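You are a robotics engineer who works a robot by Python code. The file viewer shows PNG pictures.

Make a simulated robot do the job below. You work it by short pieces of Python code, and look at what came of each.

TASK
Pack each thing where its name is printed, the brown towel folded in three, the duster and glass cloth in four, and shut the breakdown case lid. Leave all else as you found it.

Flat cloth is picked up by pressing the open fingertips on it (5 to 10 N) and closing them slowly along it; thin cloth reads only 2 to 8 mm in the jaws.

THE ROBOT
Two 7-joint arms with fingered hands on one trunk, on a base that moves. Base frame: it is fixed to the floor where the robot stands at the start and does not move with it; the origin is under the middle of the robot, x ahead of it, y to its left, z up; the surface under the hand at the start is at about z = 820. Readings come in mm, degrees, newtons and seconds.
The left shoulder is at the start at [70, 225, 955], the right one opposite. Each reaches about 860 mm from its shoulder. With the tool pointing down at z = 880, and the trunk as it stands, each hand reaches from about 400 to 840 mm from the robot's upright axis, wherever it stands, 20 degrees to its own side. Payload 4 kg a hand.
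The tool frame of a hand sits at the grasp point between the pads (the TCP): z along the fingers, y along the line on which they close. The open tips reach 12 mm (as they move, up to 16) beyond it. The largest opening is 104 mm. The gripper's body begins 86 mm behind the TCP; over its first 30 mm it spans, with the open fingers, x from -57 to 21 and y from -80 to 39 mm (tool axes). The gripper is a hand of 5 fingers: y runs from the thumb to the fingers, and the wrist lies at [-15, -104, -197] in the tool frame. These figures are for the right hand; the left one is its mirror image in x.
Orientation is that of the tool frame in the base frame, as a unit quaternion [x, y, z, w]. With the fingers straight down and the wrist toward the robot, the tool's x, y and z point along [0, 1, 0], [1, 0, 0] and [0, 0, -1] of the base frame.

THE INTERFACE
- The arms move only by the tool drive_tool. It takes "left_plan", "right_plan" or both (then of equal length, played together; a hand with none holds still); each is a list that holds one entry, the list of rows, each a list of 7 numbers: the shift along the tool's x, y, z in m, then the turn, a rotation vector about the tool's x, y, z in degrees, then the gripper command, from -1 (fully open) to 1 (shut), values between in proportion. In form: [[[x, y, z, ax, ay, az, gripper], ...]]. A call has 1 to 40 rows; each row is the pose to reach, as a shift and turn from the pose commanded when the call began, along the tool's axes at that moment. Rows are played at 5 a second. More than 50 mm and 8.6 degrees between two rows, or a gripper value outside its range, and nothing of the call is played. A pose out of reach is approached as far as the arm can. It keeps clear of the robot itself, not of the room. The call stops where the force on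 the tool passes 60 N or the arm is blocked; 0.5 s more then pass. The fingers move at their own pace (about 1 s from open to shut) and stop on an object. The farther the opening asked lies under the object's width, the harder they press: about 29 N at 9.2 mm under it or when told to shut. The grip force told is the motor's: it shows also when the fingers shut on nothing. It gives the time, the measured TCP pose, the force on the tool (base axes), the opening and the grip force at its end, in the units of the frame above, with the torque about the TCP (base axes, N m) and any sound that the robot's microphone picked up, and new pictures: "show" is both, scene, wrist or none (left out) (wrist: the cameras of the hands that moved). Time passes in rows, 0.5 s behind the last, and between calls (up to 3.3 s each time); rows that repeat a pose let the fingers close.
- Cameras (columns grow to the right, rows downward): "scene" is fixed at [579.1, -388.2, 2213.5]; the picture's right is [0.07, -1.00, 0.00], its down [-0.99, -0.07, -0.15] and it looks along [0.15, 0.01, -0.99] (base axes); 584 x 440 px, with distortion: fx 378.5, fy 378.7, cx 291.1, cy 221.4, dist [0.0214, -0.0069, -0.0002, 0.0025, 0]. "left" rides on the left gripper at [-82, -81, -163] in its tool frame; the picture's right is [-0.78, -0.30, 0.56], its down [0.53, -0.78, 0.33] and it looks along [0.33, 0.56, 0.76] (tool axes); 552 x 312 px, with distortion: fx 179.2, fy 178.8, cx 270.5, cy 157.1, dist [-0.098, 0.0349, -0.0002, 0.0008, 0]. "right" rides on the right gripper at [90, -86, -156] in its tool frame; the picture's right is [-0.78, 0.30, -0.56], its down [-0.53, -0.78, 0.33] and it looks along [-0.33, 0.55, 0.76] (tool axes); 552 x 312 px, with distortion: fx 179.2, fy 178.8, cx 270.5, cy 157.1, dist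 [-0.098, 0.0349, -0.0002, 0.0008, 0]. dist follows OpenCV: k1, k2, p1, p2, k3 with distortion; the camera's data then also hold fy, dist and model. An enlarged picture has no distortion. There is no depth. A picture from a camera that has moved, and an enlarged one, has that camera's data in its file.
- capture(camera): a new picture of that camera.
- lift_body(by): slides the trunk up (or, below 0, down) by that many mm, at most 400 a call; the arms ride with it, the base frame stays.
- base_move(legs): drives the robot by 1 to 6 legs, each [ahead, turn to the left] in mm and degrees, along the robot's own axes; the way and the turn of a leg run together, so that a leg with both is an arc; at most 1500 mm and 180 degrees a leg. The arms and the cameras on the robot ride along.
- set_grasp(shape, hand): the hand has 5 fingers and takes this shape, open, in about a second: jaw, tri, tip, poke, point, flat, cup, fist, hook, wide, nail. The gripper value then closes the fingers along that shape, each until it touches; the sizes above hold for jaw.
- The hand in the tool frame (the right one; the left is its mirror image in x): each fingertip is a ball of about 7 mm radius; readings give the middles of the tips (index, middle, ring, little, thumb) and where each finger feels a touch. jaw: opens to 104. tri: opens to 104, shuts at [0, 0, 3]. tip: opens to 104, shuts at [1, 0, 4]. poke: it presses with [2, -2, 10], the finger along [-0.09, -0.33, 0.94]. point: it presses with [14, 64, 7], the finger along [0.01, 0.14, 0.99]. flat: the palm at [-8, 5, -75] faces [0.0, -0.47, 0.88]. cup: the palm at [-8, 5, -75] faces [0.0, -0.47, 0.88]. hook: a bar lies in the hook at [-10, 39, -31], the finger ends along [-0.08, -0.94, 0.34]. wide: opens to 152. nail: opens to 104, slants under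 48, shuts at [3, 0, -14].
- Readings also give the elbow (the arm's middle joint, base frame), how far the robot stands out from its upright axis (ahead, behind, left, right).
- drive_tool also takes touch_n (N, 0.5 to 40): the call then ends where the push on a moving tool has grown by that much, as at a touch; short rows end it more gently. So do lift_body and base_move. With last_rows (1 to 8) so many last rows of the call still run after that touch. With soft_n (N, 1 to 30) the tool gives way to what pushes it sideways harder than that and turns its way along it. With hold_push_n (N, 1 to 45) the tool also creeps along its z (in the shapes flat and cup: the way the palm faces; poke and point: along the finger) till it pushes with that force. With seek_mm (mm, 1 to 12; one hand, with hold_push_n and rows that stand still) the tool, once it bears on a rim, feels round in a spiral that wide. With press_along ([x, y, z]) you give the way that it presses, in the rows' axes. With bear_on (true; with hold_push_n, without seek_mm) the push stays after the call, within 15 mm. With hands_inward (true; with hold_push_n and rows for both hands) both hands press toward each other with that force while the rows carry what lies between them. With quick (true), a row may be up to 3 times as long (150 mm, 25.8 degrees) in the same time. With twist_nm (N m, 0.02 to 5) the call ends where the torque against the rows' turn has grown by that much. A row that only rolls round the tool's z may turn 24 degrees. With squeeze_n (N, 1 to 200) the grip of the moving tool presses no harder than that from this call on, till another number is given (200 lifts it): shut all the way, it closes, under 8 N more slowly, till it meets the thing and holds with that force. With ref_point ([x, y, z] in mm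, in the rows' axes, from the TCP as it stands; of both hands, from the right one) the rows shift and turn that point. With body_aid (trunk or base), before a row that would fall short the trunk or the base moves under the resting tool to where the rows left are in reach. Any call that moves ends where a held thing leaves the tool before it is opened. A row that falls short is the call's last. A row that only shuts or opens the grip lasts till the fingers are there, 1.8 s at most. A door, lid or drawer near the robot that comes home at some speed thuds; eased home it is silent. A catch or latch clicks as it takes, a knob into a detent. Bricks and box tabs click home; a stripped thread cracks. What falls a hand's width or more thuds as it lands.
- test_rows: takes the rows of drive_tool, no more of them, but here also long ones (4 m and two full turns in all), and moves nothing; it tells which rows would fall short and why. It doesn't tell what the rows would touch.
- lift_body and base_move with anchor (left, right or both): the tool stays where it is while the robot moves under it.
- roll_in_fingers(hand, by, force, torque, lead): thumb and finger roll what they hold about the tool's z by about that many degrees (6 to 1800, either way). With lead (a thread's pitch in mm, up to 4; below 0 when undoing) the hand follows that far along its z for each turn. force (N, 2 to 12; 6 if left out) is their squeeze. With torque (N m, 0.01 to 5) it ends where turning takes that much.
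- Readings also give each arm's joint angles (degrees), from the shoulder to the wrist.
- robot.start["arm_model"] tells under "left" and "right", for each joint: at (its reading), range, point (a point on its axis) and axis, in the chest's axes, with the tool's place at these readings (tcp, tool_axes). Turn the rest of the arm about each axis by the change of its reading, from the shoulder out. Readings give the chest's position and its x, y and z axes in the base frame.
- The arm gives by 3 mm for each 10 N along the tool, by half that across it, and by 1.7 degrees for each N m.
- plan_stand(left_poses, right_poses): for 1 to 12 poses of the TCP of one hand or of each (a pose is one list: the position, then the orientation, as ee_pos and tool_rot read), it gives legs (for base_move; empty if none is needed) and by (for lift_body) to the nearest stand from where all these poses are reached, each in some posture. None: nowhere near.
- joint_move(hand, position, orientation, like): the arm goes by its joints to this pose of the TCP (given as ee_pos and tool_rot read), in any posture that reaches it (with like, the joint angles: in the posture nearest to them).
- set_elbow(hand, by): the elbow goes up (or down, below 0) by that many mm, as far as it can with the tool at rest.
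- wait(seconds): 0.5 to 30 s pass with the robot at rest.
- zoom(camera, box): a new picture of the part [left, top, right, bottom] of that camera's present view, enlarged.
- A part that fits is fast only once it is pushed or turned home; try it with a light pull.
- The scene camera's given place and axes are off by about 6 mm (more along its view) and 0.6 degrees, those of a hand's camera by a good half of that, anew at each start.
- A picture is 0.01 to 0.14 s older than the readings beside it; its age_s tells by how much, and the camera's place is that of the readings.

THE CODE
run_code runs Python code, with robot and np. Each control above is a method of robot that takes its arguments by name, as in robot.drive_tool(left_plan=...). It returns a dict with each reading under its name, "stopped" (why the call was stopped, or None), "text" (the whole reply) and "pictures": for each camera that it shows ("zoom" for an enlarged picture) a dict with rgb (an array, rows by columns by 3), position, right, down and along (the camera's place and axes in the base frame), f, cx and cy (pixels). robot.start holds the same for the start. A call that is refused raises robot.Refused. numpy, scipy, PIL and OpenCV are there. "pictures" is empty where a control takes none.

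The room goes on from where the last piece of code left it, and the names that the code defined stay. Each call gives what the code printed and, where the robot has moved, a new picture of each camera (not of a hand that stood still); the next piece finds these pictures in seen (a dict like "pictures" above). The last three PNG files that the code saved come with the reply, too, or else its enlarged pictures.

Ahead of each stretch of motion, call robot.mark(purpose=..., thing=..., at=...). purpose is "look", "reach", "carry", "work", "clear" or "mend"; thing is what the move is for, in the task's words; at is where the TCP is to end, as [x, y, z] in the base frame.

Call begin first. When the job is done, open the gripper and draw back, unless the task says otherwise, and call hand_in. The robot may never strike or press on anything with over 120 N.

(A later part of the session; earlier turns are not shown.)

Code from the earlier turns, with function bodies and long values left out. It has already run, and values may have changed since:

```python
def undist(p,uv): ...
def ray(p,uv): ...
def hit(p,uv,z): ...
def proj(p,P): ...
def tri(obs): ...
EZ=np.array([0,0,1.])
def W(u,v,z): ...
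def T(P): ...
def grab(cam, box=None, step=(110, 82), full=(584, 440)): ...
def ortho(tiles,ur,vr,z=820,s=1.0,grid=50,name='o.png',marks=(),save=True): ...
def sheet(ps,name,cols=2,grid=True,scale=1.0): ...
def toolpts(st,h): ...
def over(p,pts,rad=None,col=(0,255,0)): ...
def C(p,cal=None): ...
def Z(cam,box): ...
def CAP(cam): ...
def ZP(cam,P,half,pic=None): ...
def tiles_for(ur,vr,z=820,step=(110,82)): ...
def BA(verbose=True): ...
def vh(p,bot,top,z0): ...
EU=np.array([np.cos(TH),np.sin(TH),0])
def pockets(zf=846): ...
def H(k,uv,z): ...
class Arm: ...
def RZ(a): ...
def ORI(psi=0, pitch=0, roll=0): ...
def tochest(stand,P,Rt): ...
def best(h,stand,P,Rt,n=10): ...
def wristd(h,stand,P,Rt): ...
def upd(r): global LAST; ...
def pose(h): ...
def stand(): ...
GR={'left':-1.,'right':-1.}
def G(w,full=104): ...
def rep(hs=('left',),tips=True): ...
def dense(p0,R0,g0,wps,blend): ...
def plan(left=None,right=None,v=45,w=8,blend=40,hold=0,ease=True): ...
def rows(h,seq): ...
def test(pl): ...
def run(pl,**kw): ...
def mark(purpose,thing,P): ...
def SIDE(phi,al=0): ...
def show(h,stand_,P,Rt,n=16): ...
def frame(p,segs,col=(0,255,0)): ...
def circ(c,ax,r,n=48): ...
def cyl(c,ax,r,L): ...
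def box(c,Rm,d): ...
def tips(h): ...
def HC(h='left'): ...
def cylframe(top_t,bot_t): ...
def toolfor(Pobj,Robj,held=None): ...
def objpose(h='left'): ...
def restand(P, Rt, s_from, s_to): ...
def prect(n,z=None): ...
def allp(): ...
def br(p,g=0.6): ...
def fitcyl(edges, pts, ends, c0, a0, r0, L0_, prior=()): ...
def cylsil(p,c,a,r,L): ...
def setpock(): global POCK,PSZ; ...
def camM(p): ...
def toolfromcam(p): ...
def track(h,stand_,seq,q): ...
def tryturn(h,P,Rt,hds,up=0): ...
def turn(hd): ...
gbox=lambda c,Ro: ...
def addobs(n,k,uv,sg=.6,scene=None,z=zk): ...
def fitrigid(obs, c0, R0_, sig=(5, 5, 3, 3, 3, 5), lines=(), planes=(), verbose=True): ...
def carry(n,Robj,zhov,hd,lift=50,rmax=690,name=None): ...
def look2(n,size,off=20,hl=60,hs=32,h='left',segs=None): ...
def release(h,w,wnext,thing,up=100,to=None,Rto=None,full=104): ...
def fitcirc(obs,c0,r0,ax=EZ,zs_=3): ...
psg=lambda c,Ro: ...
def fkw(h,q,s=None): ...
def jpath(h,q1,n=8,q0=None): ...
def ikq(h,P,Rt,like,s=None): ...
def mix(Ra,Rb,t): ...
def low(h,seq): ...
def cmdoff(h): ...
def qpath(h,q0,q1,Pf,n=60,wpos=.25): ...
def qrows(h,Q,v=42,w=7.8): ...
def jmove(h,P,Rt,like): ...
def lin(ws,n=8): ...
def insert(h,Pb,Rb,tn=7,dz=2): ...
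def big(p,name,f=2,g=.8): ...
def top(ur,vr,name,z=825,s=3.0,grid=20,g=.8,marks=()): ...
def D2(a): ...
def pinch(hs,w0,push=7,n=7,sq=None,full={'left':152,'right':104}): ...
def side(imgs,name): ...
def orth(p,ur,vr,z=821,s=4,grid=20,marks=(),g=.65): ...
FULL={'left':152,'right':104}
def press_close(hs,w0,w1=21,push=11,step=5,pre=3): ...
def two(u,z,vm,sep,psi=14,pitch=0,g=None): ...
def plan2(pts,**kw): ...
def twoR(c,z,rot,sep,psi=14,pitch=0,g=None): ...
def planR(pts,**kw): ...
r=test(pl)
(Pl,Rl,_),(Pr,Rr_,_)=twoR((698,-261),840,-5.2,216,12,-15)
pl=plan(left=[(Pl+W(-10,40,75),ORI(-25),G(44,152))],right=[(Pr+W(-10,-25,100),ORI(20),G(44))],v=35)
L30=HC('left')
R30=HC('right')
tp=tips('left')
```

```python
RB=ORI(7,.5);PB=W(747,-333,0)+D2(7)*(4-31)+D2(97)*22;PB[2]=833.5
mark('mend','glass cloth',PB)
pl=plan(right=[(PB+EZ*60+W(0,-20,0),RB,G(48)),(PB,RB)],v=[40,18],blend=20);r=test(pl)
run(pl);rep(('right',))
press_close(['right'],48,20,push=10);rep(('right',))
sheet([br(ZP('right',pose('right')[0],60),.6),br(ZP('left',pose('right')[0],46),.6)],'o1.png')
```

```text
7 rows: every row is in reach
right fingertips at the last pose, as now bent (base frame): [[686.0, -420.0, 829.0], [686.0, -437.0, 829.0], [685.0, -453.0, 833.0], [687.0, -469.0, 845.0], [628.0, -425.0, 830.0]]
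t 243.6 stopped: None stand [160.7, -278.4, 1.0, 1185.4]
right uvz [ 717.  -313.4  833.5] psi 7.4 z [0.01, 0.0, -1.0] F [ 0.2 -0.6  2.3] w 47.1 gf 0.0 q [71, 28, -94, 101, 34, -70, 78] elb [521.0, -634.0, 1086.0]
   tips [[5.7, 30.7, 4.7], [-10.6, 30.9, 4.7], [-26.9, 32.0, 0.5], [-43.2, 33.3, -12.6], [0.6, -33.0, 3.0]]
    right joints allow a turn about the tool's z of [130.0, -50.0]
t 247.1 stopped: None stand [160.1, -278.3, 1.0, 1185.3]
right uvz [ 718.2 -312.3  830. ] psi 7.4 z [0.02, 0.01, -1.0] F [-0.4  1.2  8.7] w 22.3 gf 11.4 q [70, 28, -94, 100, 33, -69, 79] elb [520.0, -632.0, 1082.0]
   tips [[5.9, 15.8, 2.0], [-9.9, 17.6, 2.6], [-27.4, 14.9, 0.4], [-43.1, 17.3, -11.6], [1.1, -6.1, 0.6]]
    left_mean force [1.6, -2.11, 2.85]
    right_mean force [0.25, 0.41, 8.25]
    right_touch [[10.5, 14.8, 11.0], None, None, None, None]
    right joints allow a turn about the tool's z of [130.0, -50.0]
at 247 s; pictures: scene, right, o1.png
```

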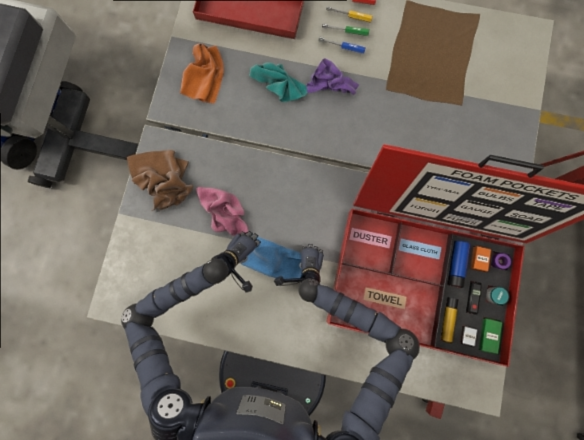

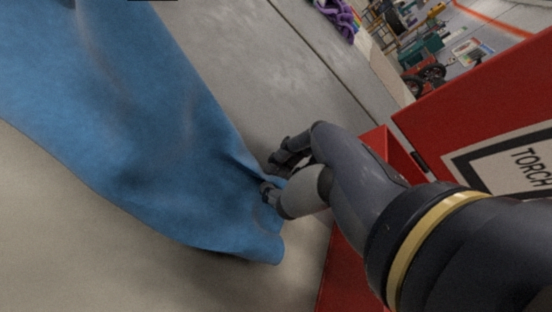

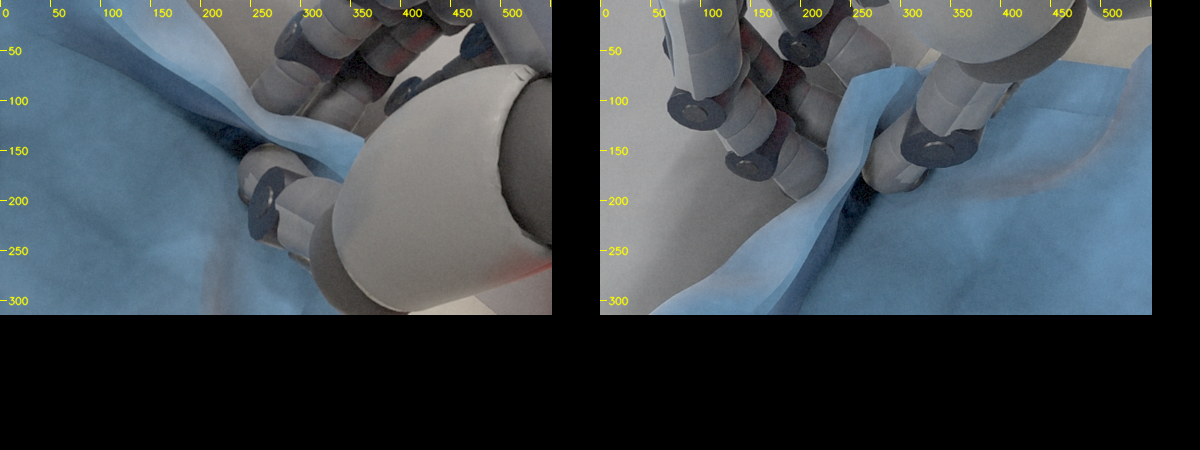

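```python
print(GR,FULL)
rep(['left','right'],True)
print(cmdoff('left'),cmdoff('right'))
```

```text
{'left': 0.42105263157894735, 'right': 0.6153846153846154} {'left': 152, 'right': 104}
t 247.1 stopped: None stand [160.1, -278.3, 1.0, 1185.3]
left uvz [ 697.  -114.   915.2] psi -25.0 z [-0.0, 0.0, -1.0] F [ 1.9 -1.5  2.9] w 43.1 gf 0.1 q [45, 43, -46, 112, 47, -76, 26] elb [413.0, 164.0, 1018.0]
   tips [[-6.4, 29.5, 4.9], [11.0, 28.4, 3.4], [26.7, 29.2, -0.1], [42.2, 31.2, -11.7], [0.2, -30.1, 3.5]]
right uvz [ 718.2 -312.3  830. ] psi 7.4 z [0.02, 0.01, -1.0] F [-0.4  1.2  8.7] w 22.3 gf 11.4 q [70, 28, -94, 100, 33, -69, 79] elb [520.0, -632.0, 1082.0]
   tips [[5.9, 15.8, 2.0], [-9.9, 17.6, 2.6], [-27.4, 14.9, 0.4], [-43.1, 17.3, -11.6], [1.1, -6.1, 0.6]]
    left_mean force [1.6, -2.11, 2.85]
    right_mean force [0.25, 0.41, 8.25]
    right_touch [[10.5, 14.8, 11.0], None, None, None, None]
    right joints allow a turn about the tool's z of [130.0, -50.0]
left commanded - measured [0.3 0.3 0. ] spread 0.8
right commanded - measured [-0.9 -1.4 -5.5] spread 0.6
[0.3 0.3 0. ] [-1.1 -1.2 -5.5]
at 247 s; pictures: scene
```

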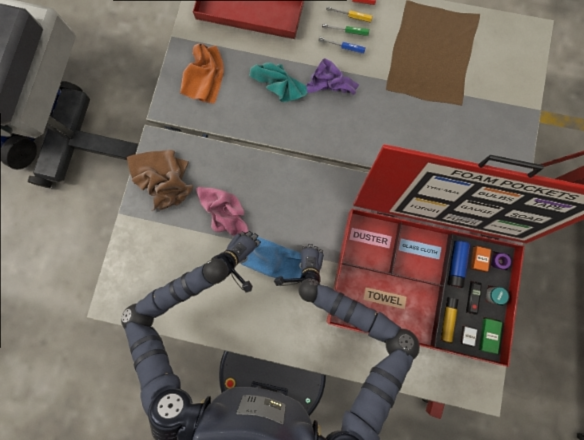

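```python
pr=CAP('right'); pl_=CAP('left')
big(pr,'o1.png',2); big(pl_,'o2.png',2)
top((560,860),(-430,0),'o3.png',z=822,s=2.5)
```

```text
at 247 s; pictures: o1.png, o2.png, o3.png
```

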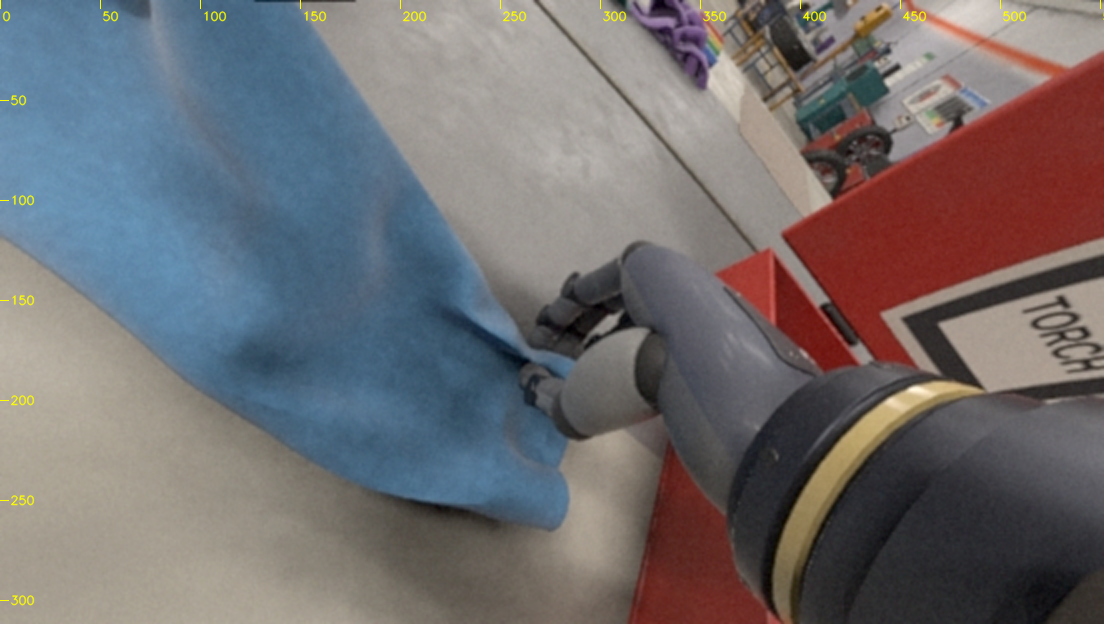

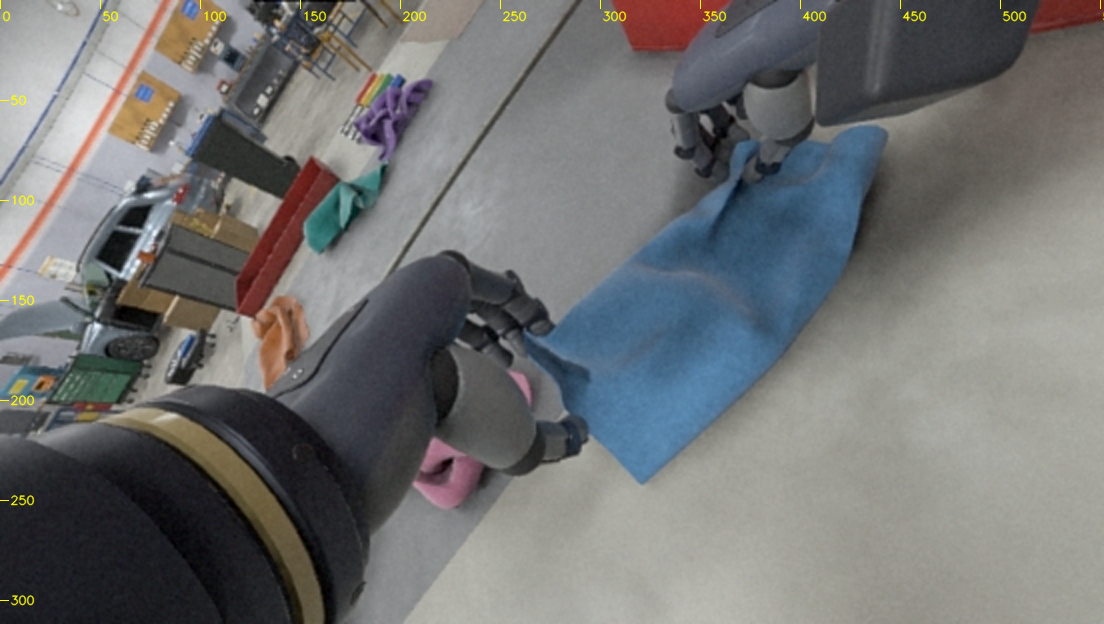

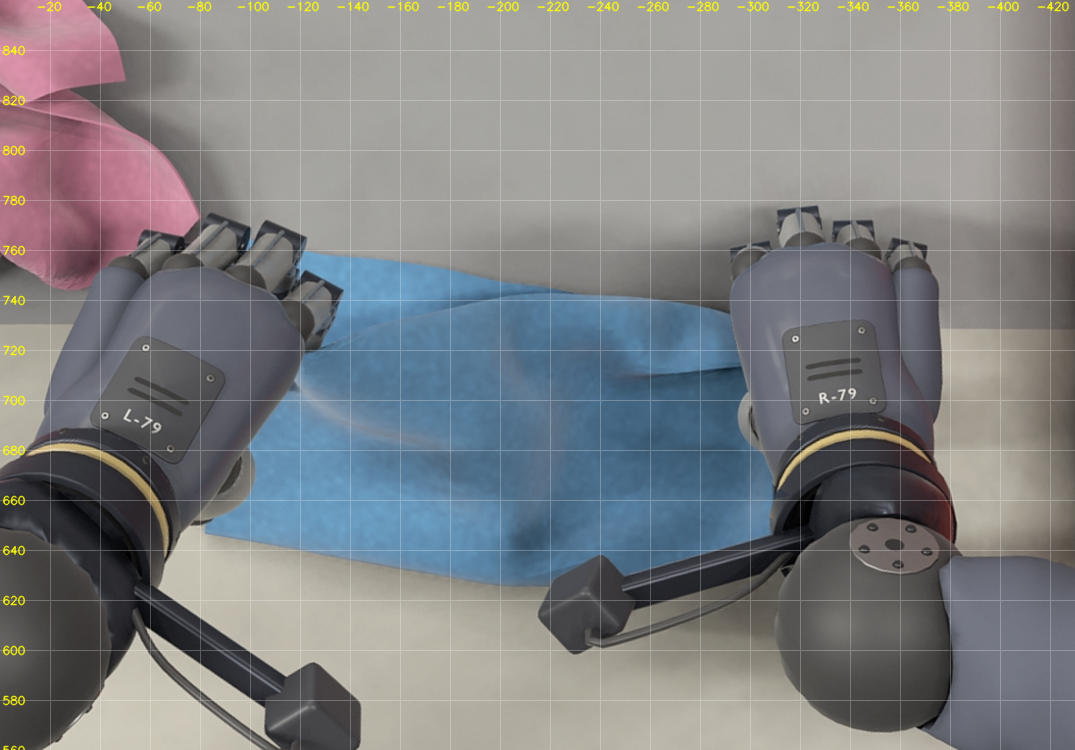

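```python
p,Rm=pose('right')
mark('mend','glass cloth',p+EZ*45)
pl={'right':[(p+EZ*1,Rm,G(14)),(p+EZ*3,Rm,G(6)),(p+EZ*6,Rm,1.0),(p+EZ*10,Rm,1.0),(p+EZ*22,Rm,1.0),(p+EZ*36,Rm,1.0),(p+EZ*45,Rm,1.0)]}
r=run(pl,squeeze_n=12)
rep(['left','right'],True)
pr=HC('right'); pl_=HC('left')
big(pr,'o1.png',2); big(pl_,'o2.png',2)
top((560,860),(-430,0),'o3.png',z=822,s=2.5)
```

```text
t 249.0 stopped: None stand [160.9, -278.4, 1.0, 1185.3]
left uvz [ 697.5 -114.   914.9] psi -25.0 z [-0.0, 0.0, -1.0] F [ 1.7 -1.8  3.3] w 43.1 gf 0.0 q [45, 43, -46, 112, 47, -76, 26] elb [413.0, 164.0, 1018.0]
   tips [[-6.4, 29.5, 4.9], [11.0, 28.4, 3.4], [26.7, 29.2, -0.1], [42.2, 31.2, -11.7], [0.2, -30.1, 3.5]]
right uvz [ 717.6 -313.8  869.2] psi 7.4 z [0.01, 0.0, -1.0] F [-0.7  0.3 -1.1] w 12.4 gf 11.7 q [73, 29, -91, 103, 37, -73, 76] elb [523.0, -638.0, 1099.0]
   tips [[6.1, 14.3, 4.7], [-11.4, 13.2, 2.9], [-27.5, 9.7, -0.1], [-42.6, 11.7, -11.6], [0.1, -3.4, -0.1]]
    right joints allow a turn about the tool's z of [120.0, -200.0]
at 249 s; pictures: scene, right, o1.png, o2.png, o3.png
```

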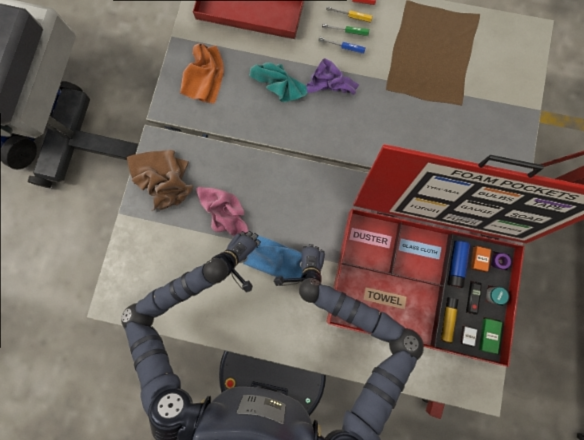

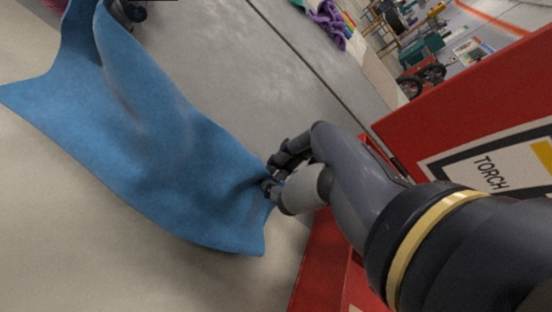

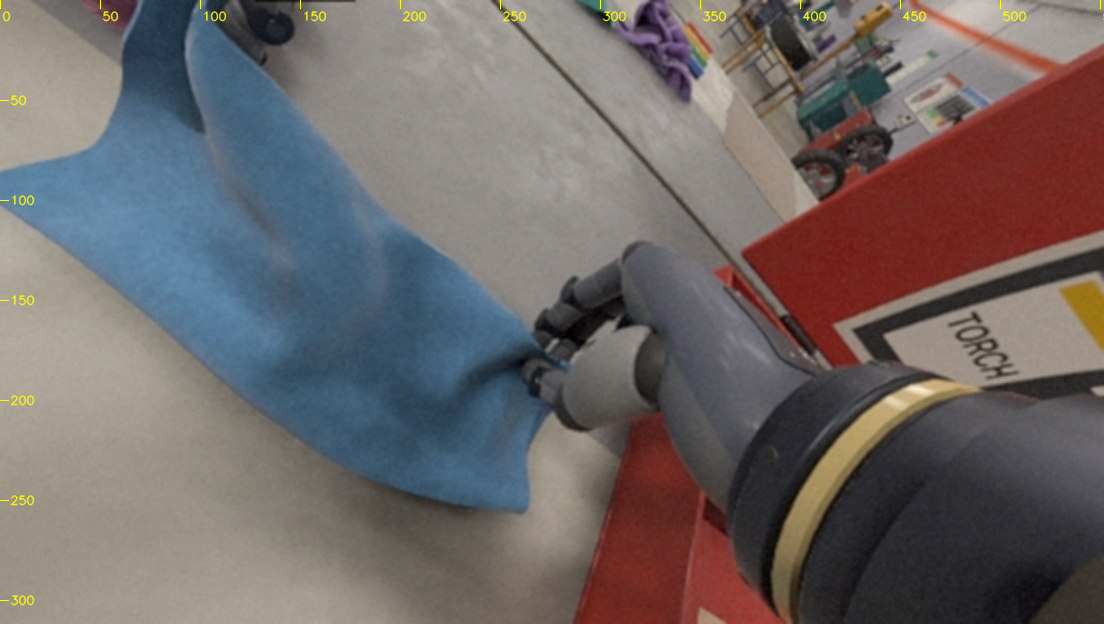

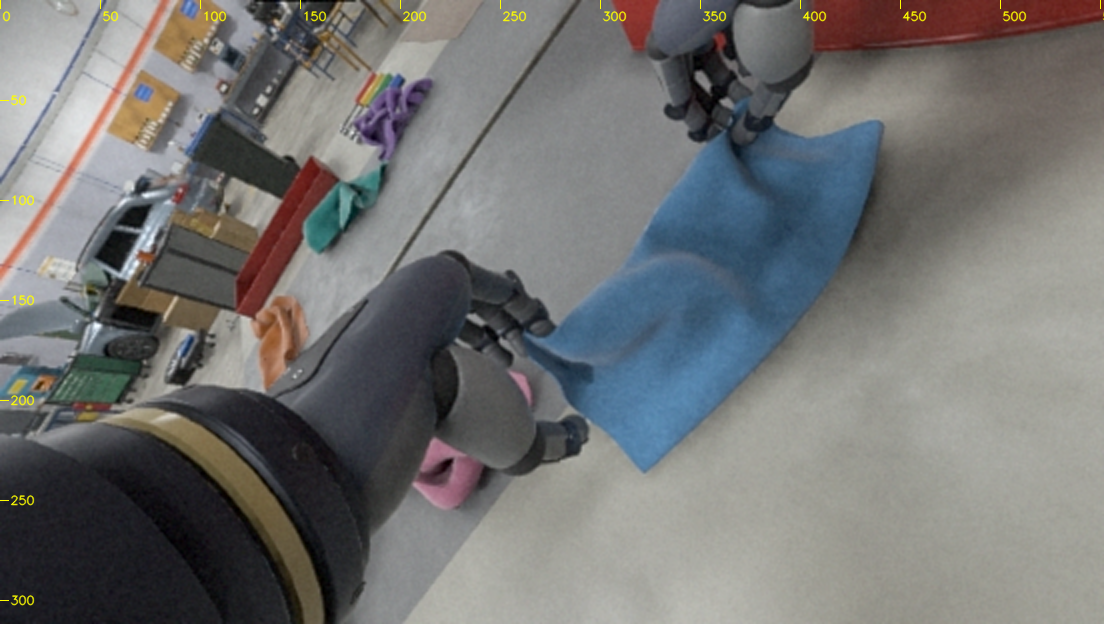

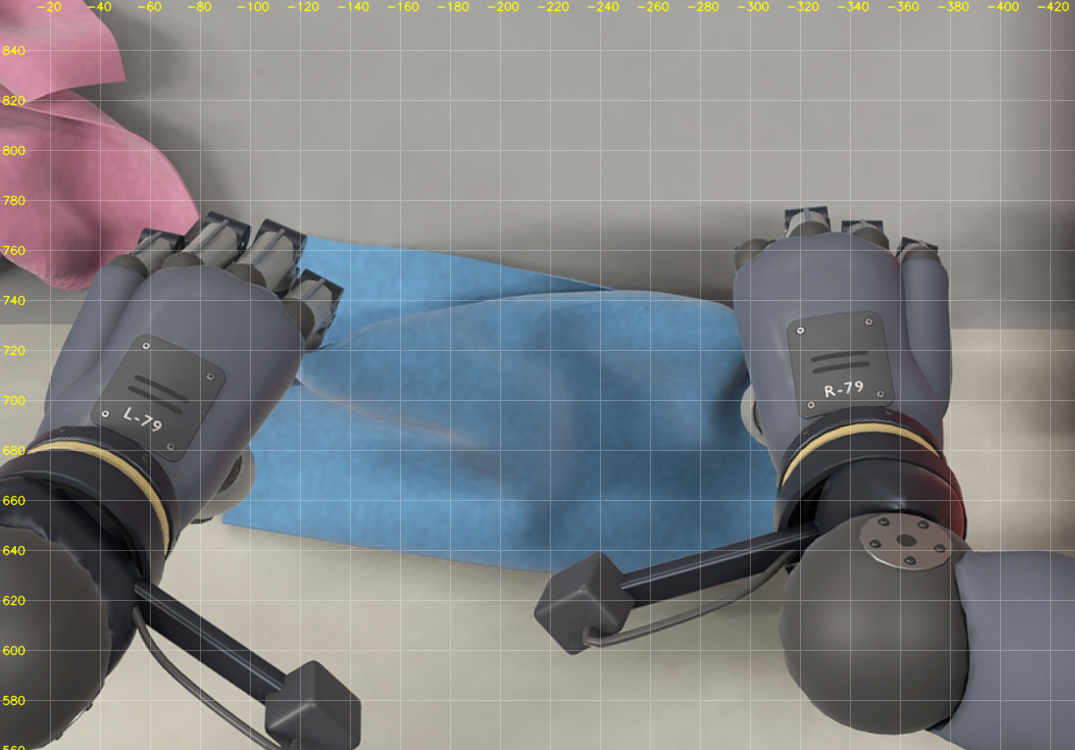

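```python
a=Z('left',[320,30,460,130]); b=Z('right',[210,130,330,270]); c=Z('right',[0,0,160,110])
sheet([a,b,c],'o1.png',cols=2)
```

```text
at 249 s; pictures: o1.png
```

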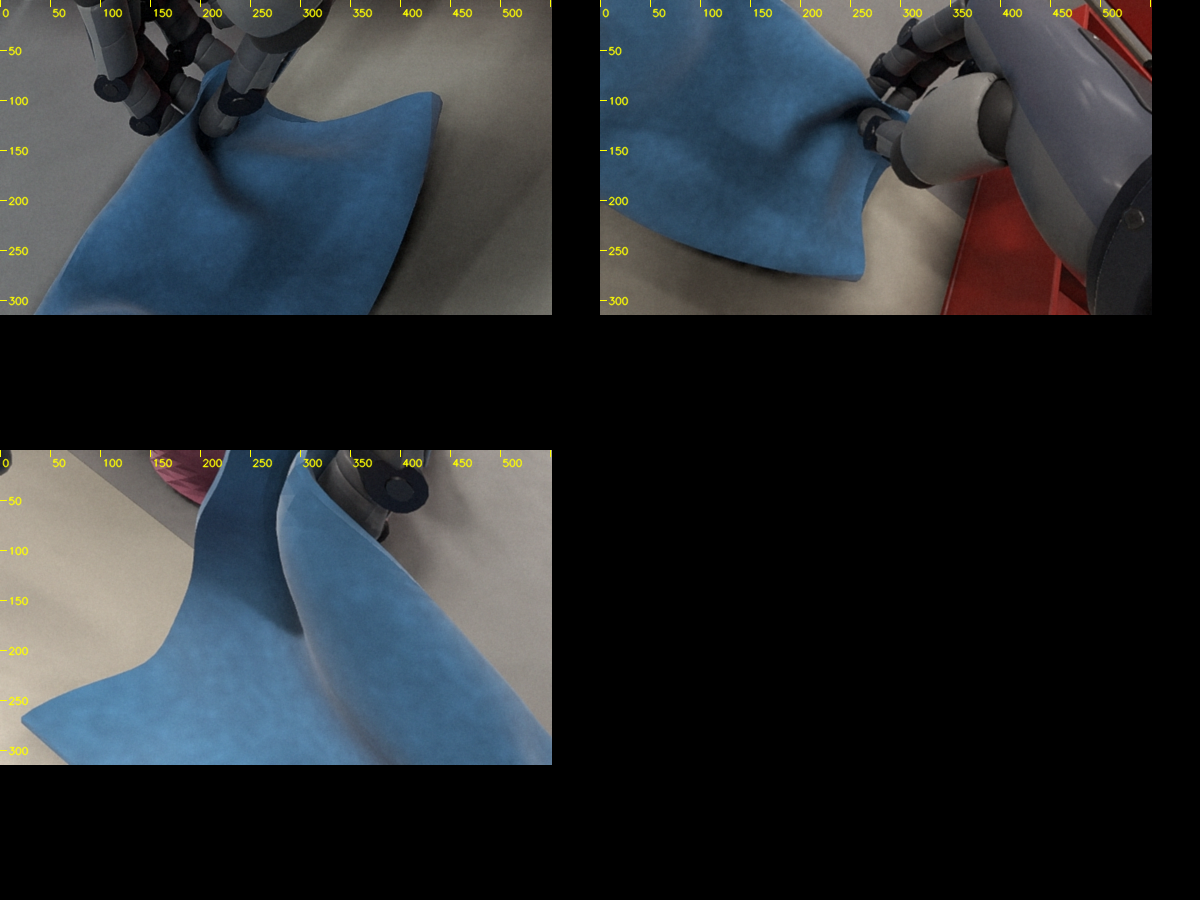

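```python
print(tri([(a,(436,97)),(b,(260,277))]))
print(tri([(pl_,(322.5,235)),(c,(23,268))]))
d=Z('left',[350,40,450,100]); e=Z('right',[240,165,300,265])
big(d,'o1.png',2,0.6); big(e,'o2.png',2,0.6)
```

```text
(array([ 590.4, -461.4,  839.9]), array([0.3, 0.3]))
(array([ 627.4, -196.7,  829.2]), array([0.2, 0.2]))
at 249 s; pictures: o1.png, o2.png
```

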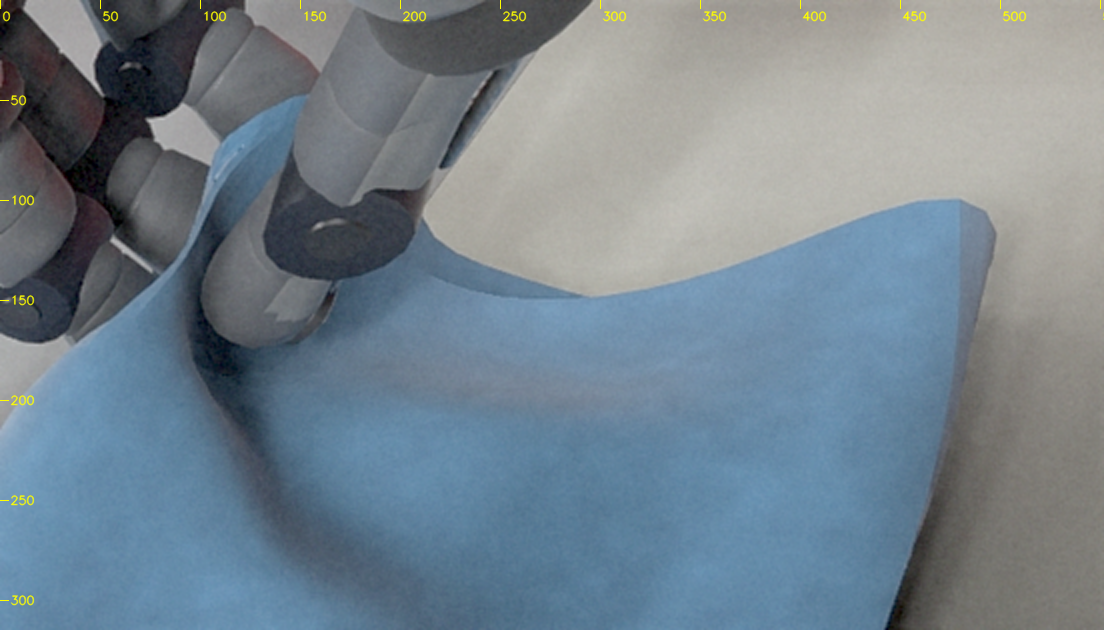

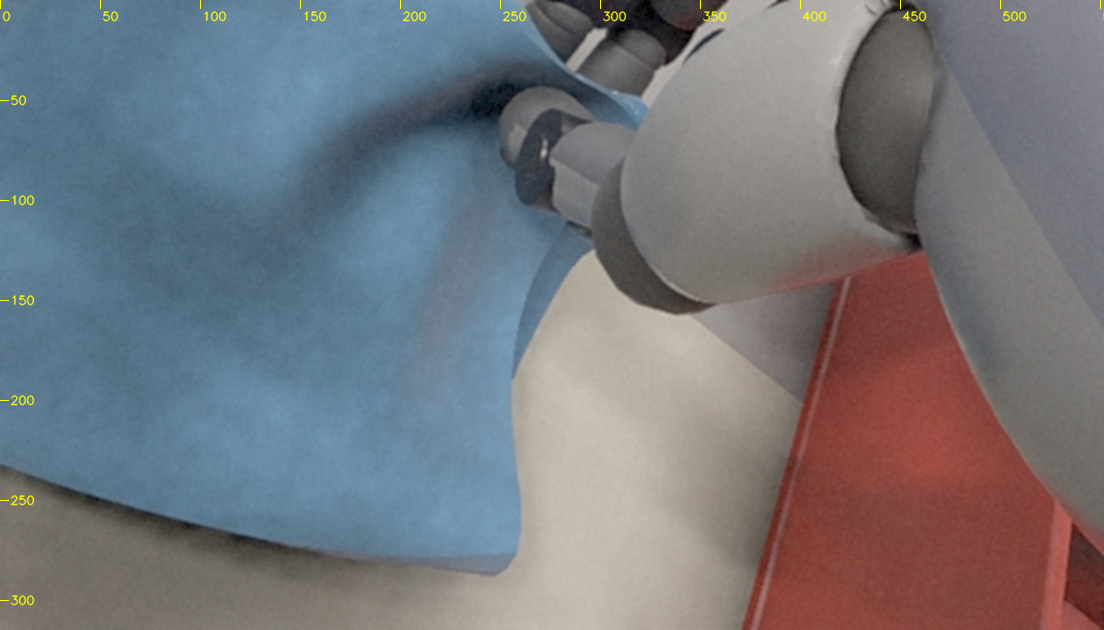

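```python
p,Rm=pose('right')
mark('mend','glass cloth',W(690,-322,900))
pl=plan(right=[(W(706,-318,835),Rm,1.0)],v=25)
P0=W(706,-318,835)
pl['right']+=[(P0-EU*2,Rm,G(20)),(P0-EU*6,Rm,G(32)),(P0-EU*10,Rm,G(44)),(P0-EU*14+EZ*1,Rm,G(56)),(P0-EU*16+EZ*8,Rm,G(60)),(P0-EU*16+EZ*30,Rm,G(60)),(W(690,-322,890),Rm,G(56)),(W(690,-322,900),Rm,G(56))]
r=test(pl);print(r['text'][:200])
r=run(pl,squeeze_n=12)
rep(['left','right'],True)
pr=HC('right'); pl_=HC('left')
big(pr,'o1.png',2); big(pl_,'o2.png',2)
top((560,860),(-430,0),'o3.png',z=822,s=2.5)
```

```text
11 rows: every row is in reach
right fingertips at the last pose, as now bent (base frame): [[643.0, -423.0, 896.0], [642.0, -440.0, 897.0], [638.0, -457.0, 900.0], [640.0, -471.0, 912.0], [626.0, -429.0, 900.0]]
every row is in reach
right fingertips at the last pose, as now bent (base frame): [[643.0, -423.0, 896.0], [642.0, -440.0, 897.0], [638.0, -457.0, 900.0], [640.0, -471.0, 912.0], [626.0, -429.0, 900.
t 251.9 stopped: None stand [161.0, -278.3, 1.0, 1185.6]
left uvz [ 697.6 -114.   914.6] psi -25.0 z [-0.0, 0.0, -1.0] F [ 1.7 -2.4  2.8] w 43.1 gf 0.0 q [45, 43, -46, 112, 47, -76, 26] elb [413.0, 164.0, 1018.0]
   tips [[-6.4, 29.5, 4.9], [11.0, 28.4, 3.4], [26.7, 29.2, -0.1], [42.2, 31.2, -11.7], [0.2, -30.1, 3.5]]
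right uvz [ 690.1 -321.5  900.6] psi 7.4 z [0.01, 0.0, -1.0] F [0.3 0.8 0.1] w 55.8 gf 0.0 q [76, 32, -90, 112, 39, -78, 79] elb [519.0, -654.0, 1115.0]
   tips [[6.5, 35.2, 4.0], [-11.0, 35.0, 4.4], [-28.0, 35.1, -0.1], [-43.0, 36.3, -12.2], [0.2, -36.4, 2.6]]
    right joints allow a turn about the tool's z of [110.0, -220.0]
at 252 s; pictures: scene, right, o1.png, o2.png, o3.png
```

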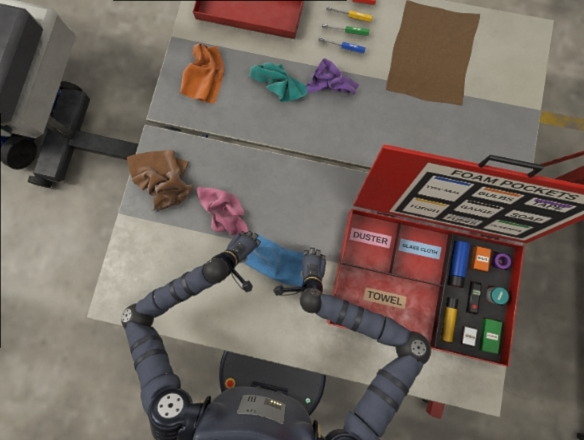

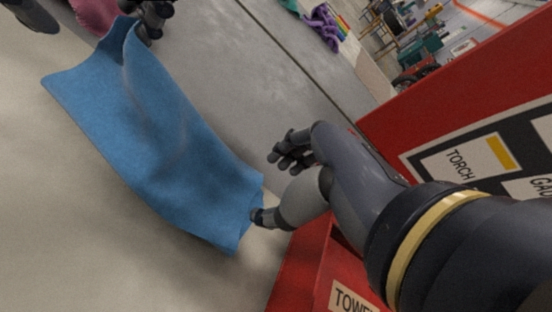

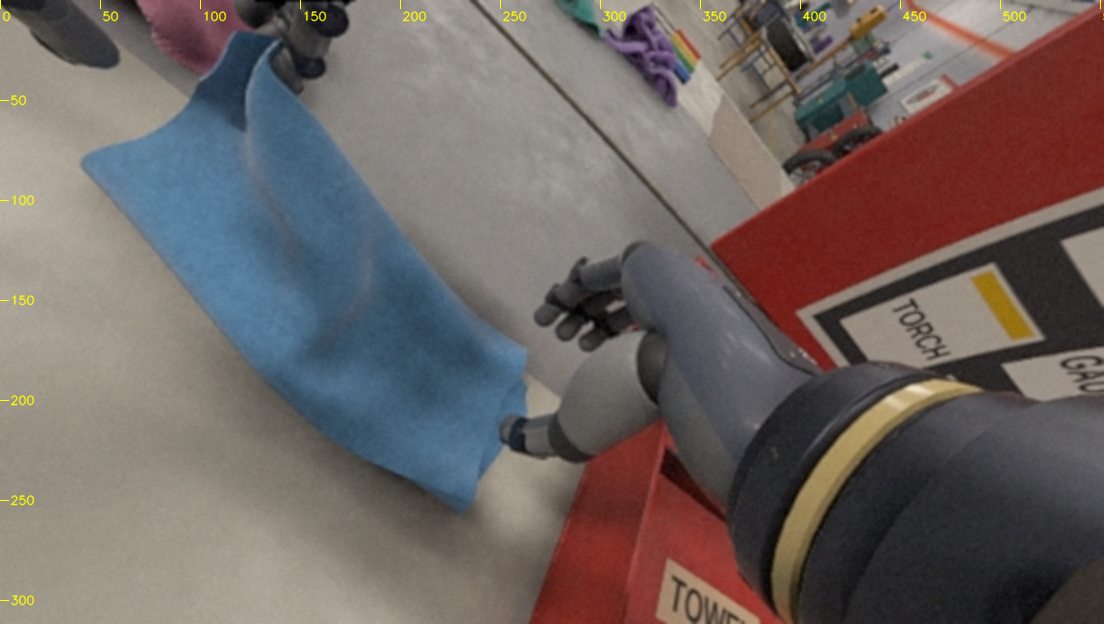

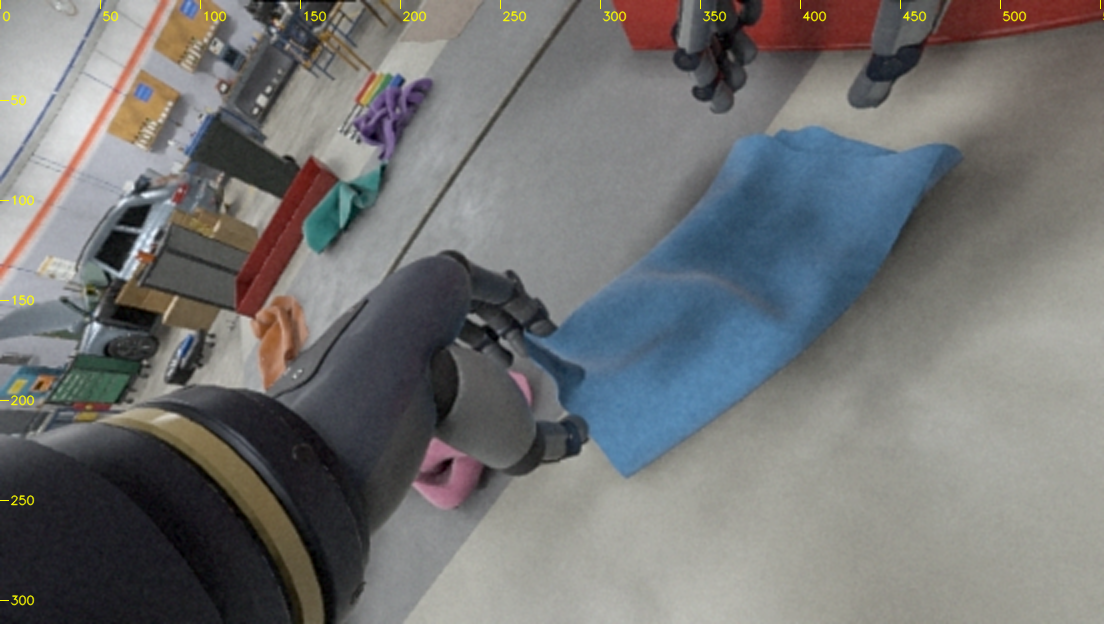

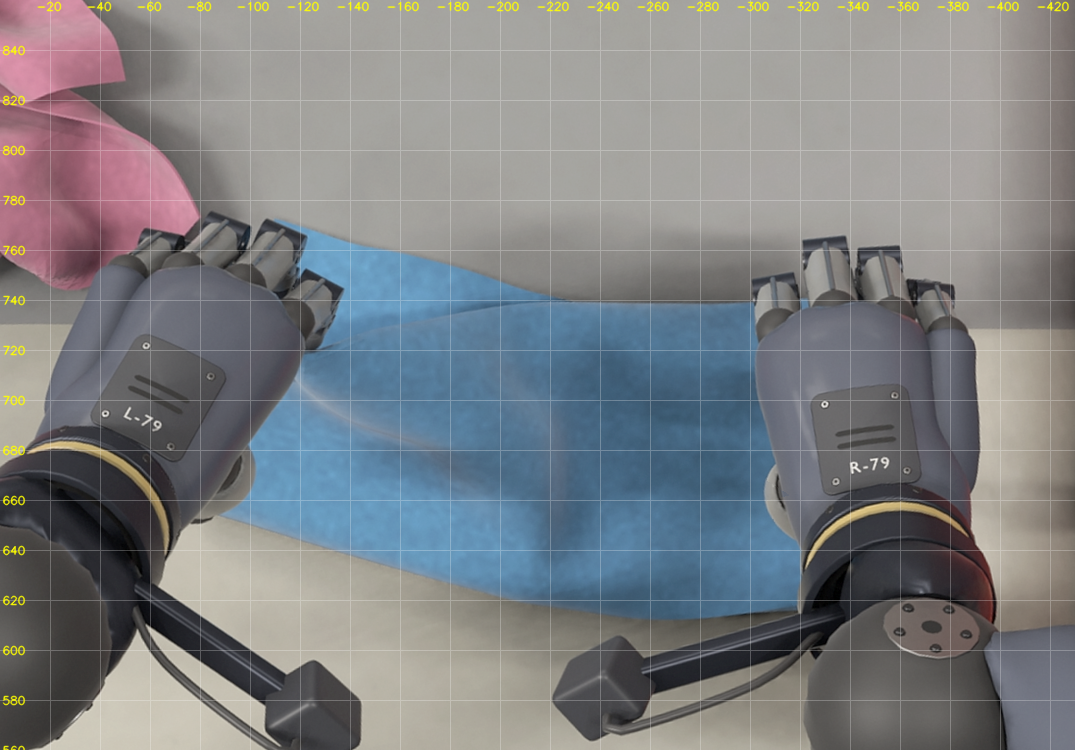

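```python
a=Z('left',[350,40,490,130]); b=Z('right',[170,150,300,270])
big(a,'o1.png',2,0.6); big(b,'o2.png',2,0.6)
i1=orth(pr,(580,800),(-400,-60),z=823,s=3); i2=orth(pl_,(580,800),(-400,-60),z=823,s=3)
from PIL import Image
def stack(imgs,name):
    ims=[im if isinstance(im,Image.Image) else Image.fromarray(im) for im in imgs]
    Wd=max(i.size[0] for i in ims);Ht=sum(i.size[1] for i in ims);o=Image.new('RGB',(Wd,Ht));y=0
    for i in ims: o.paste(i,(0,y));y+=i.size[1]
    o.save(name)
stack([i1,i2],'o3.png')
```

```text
at 252 s; pictures: o2.png, t_.png, o3.png
```

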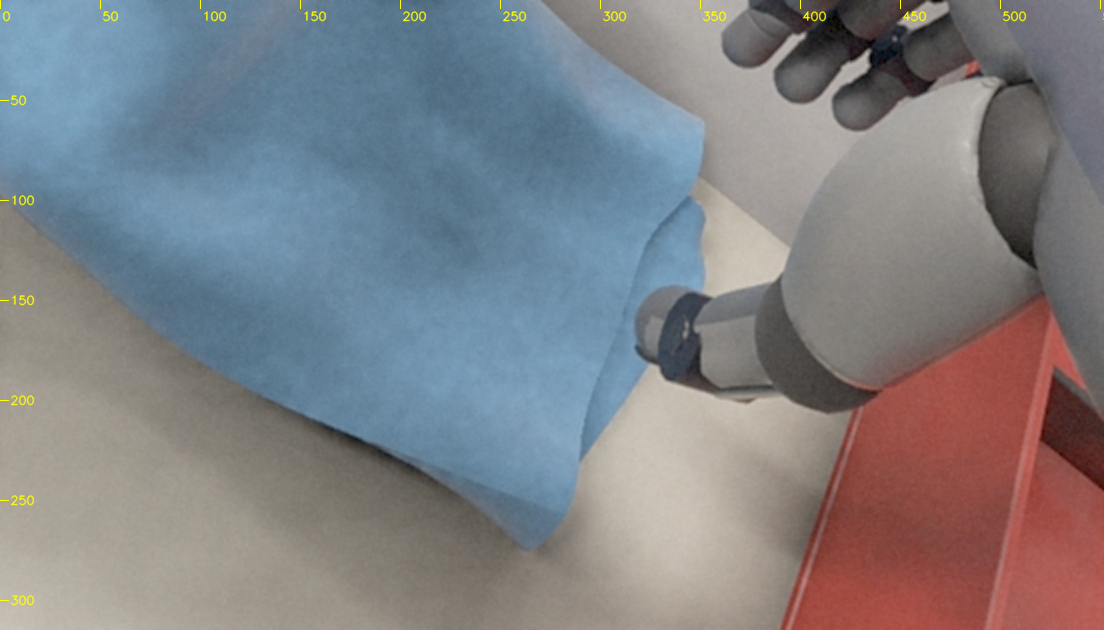

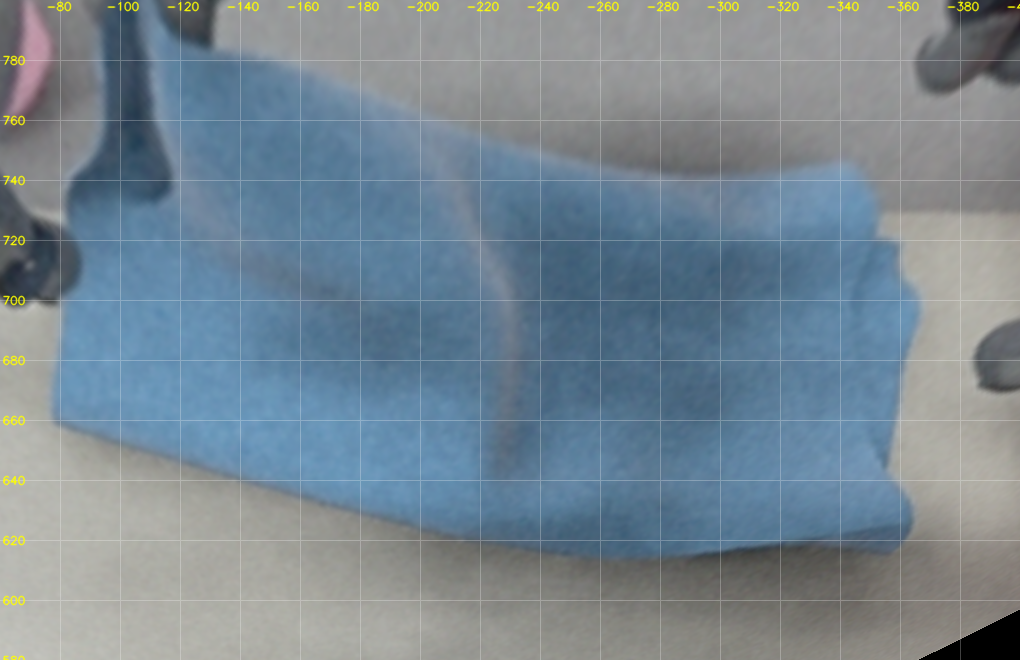

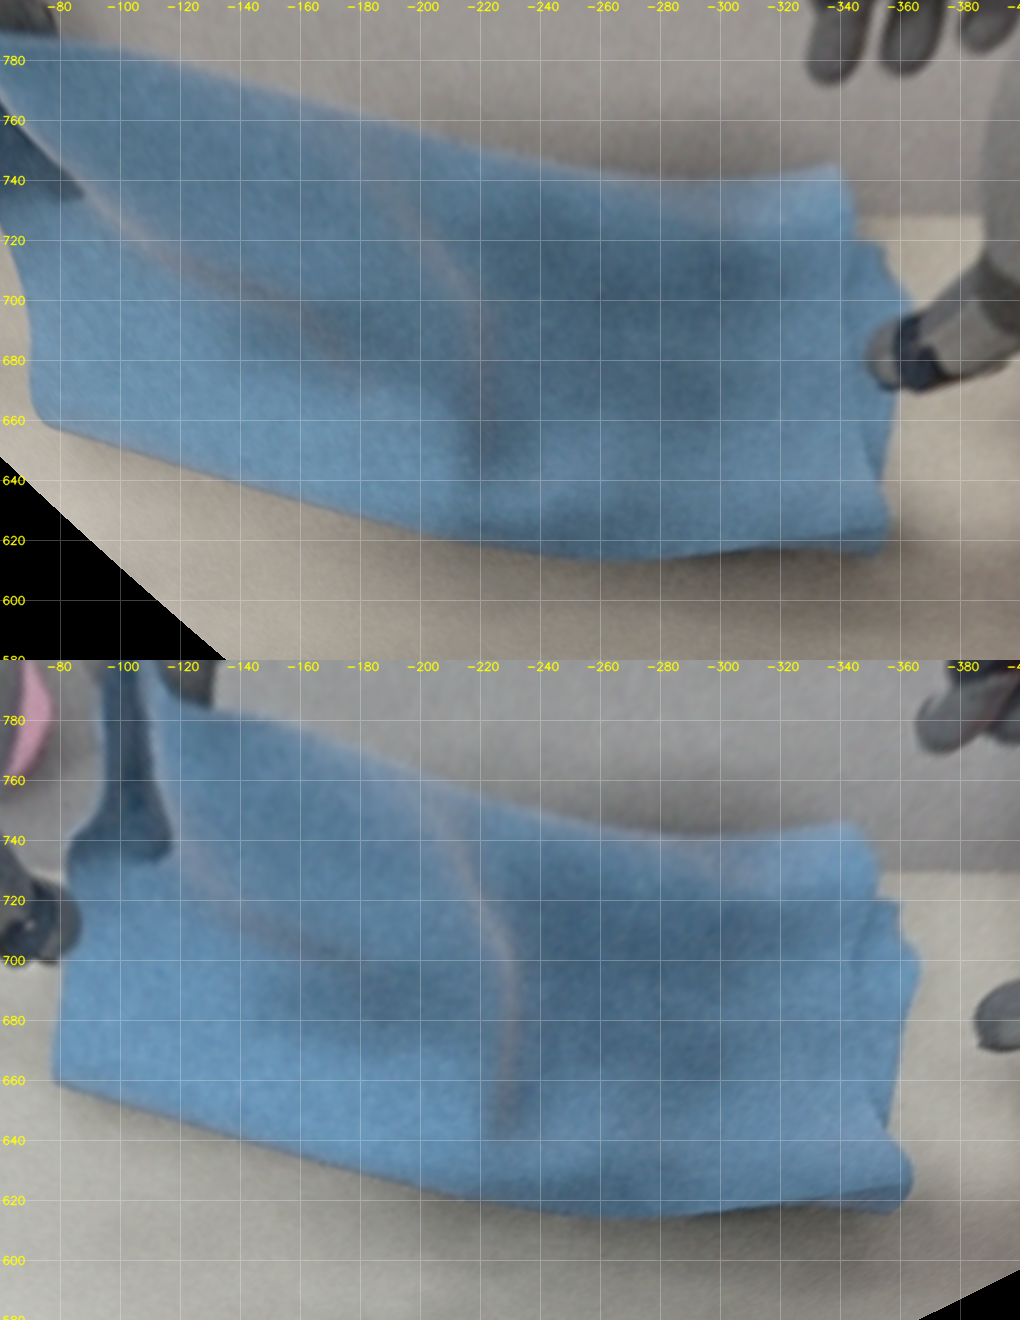

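```python
a2=Z('left',[350,52,420,100]); b2=Z('right',[225,160,285,215])
big(a2,'o1.png',2,0.6); big(b2,'o2.png',2,0.6)
big(a,'o3.png',2,0.6)
```

```text
at 252 s; pictures: o1.png, o2.png, o3.png
```

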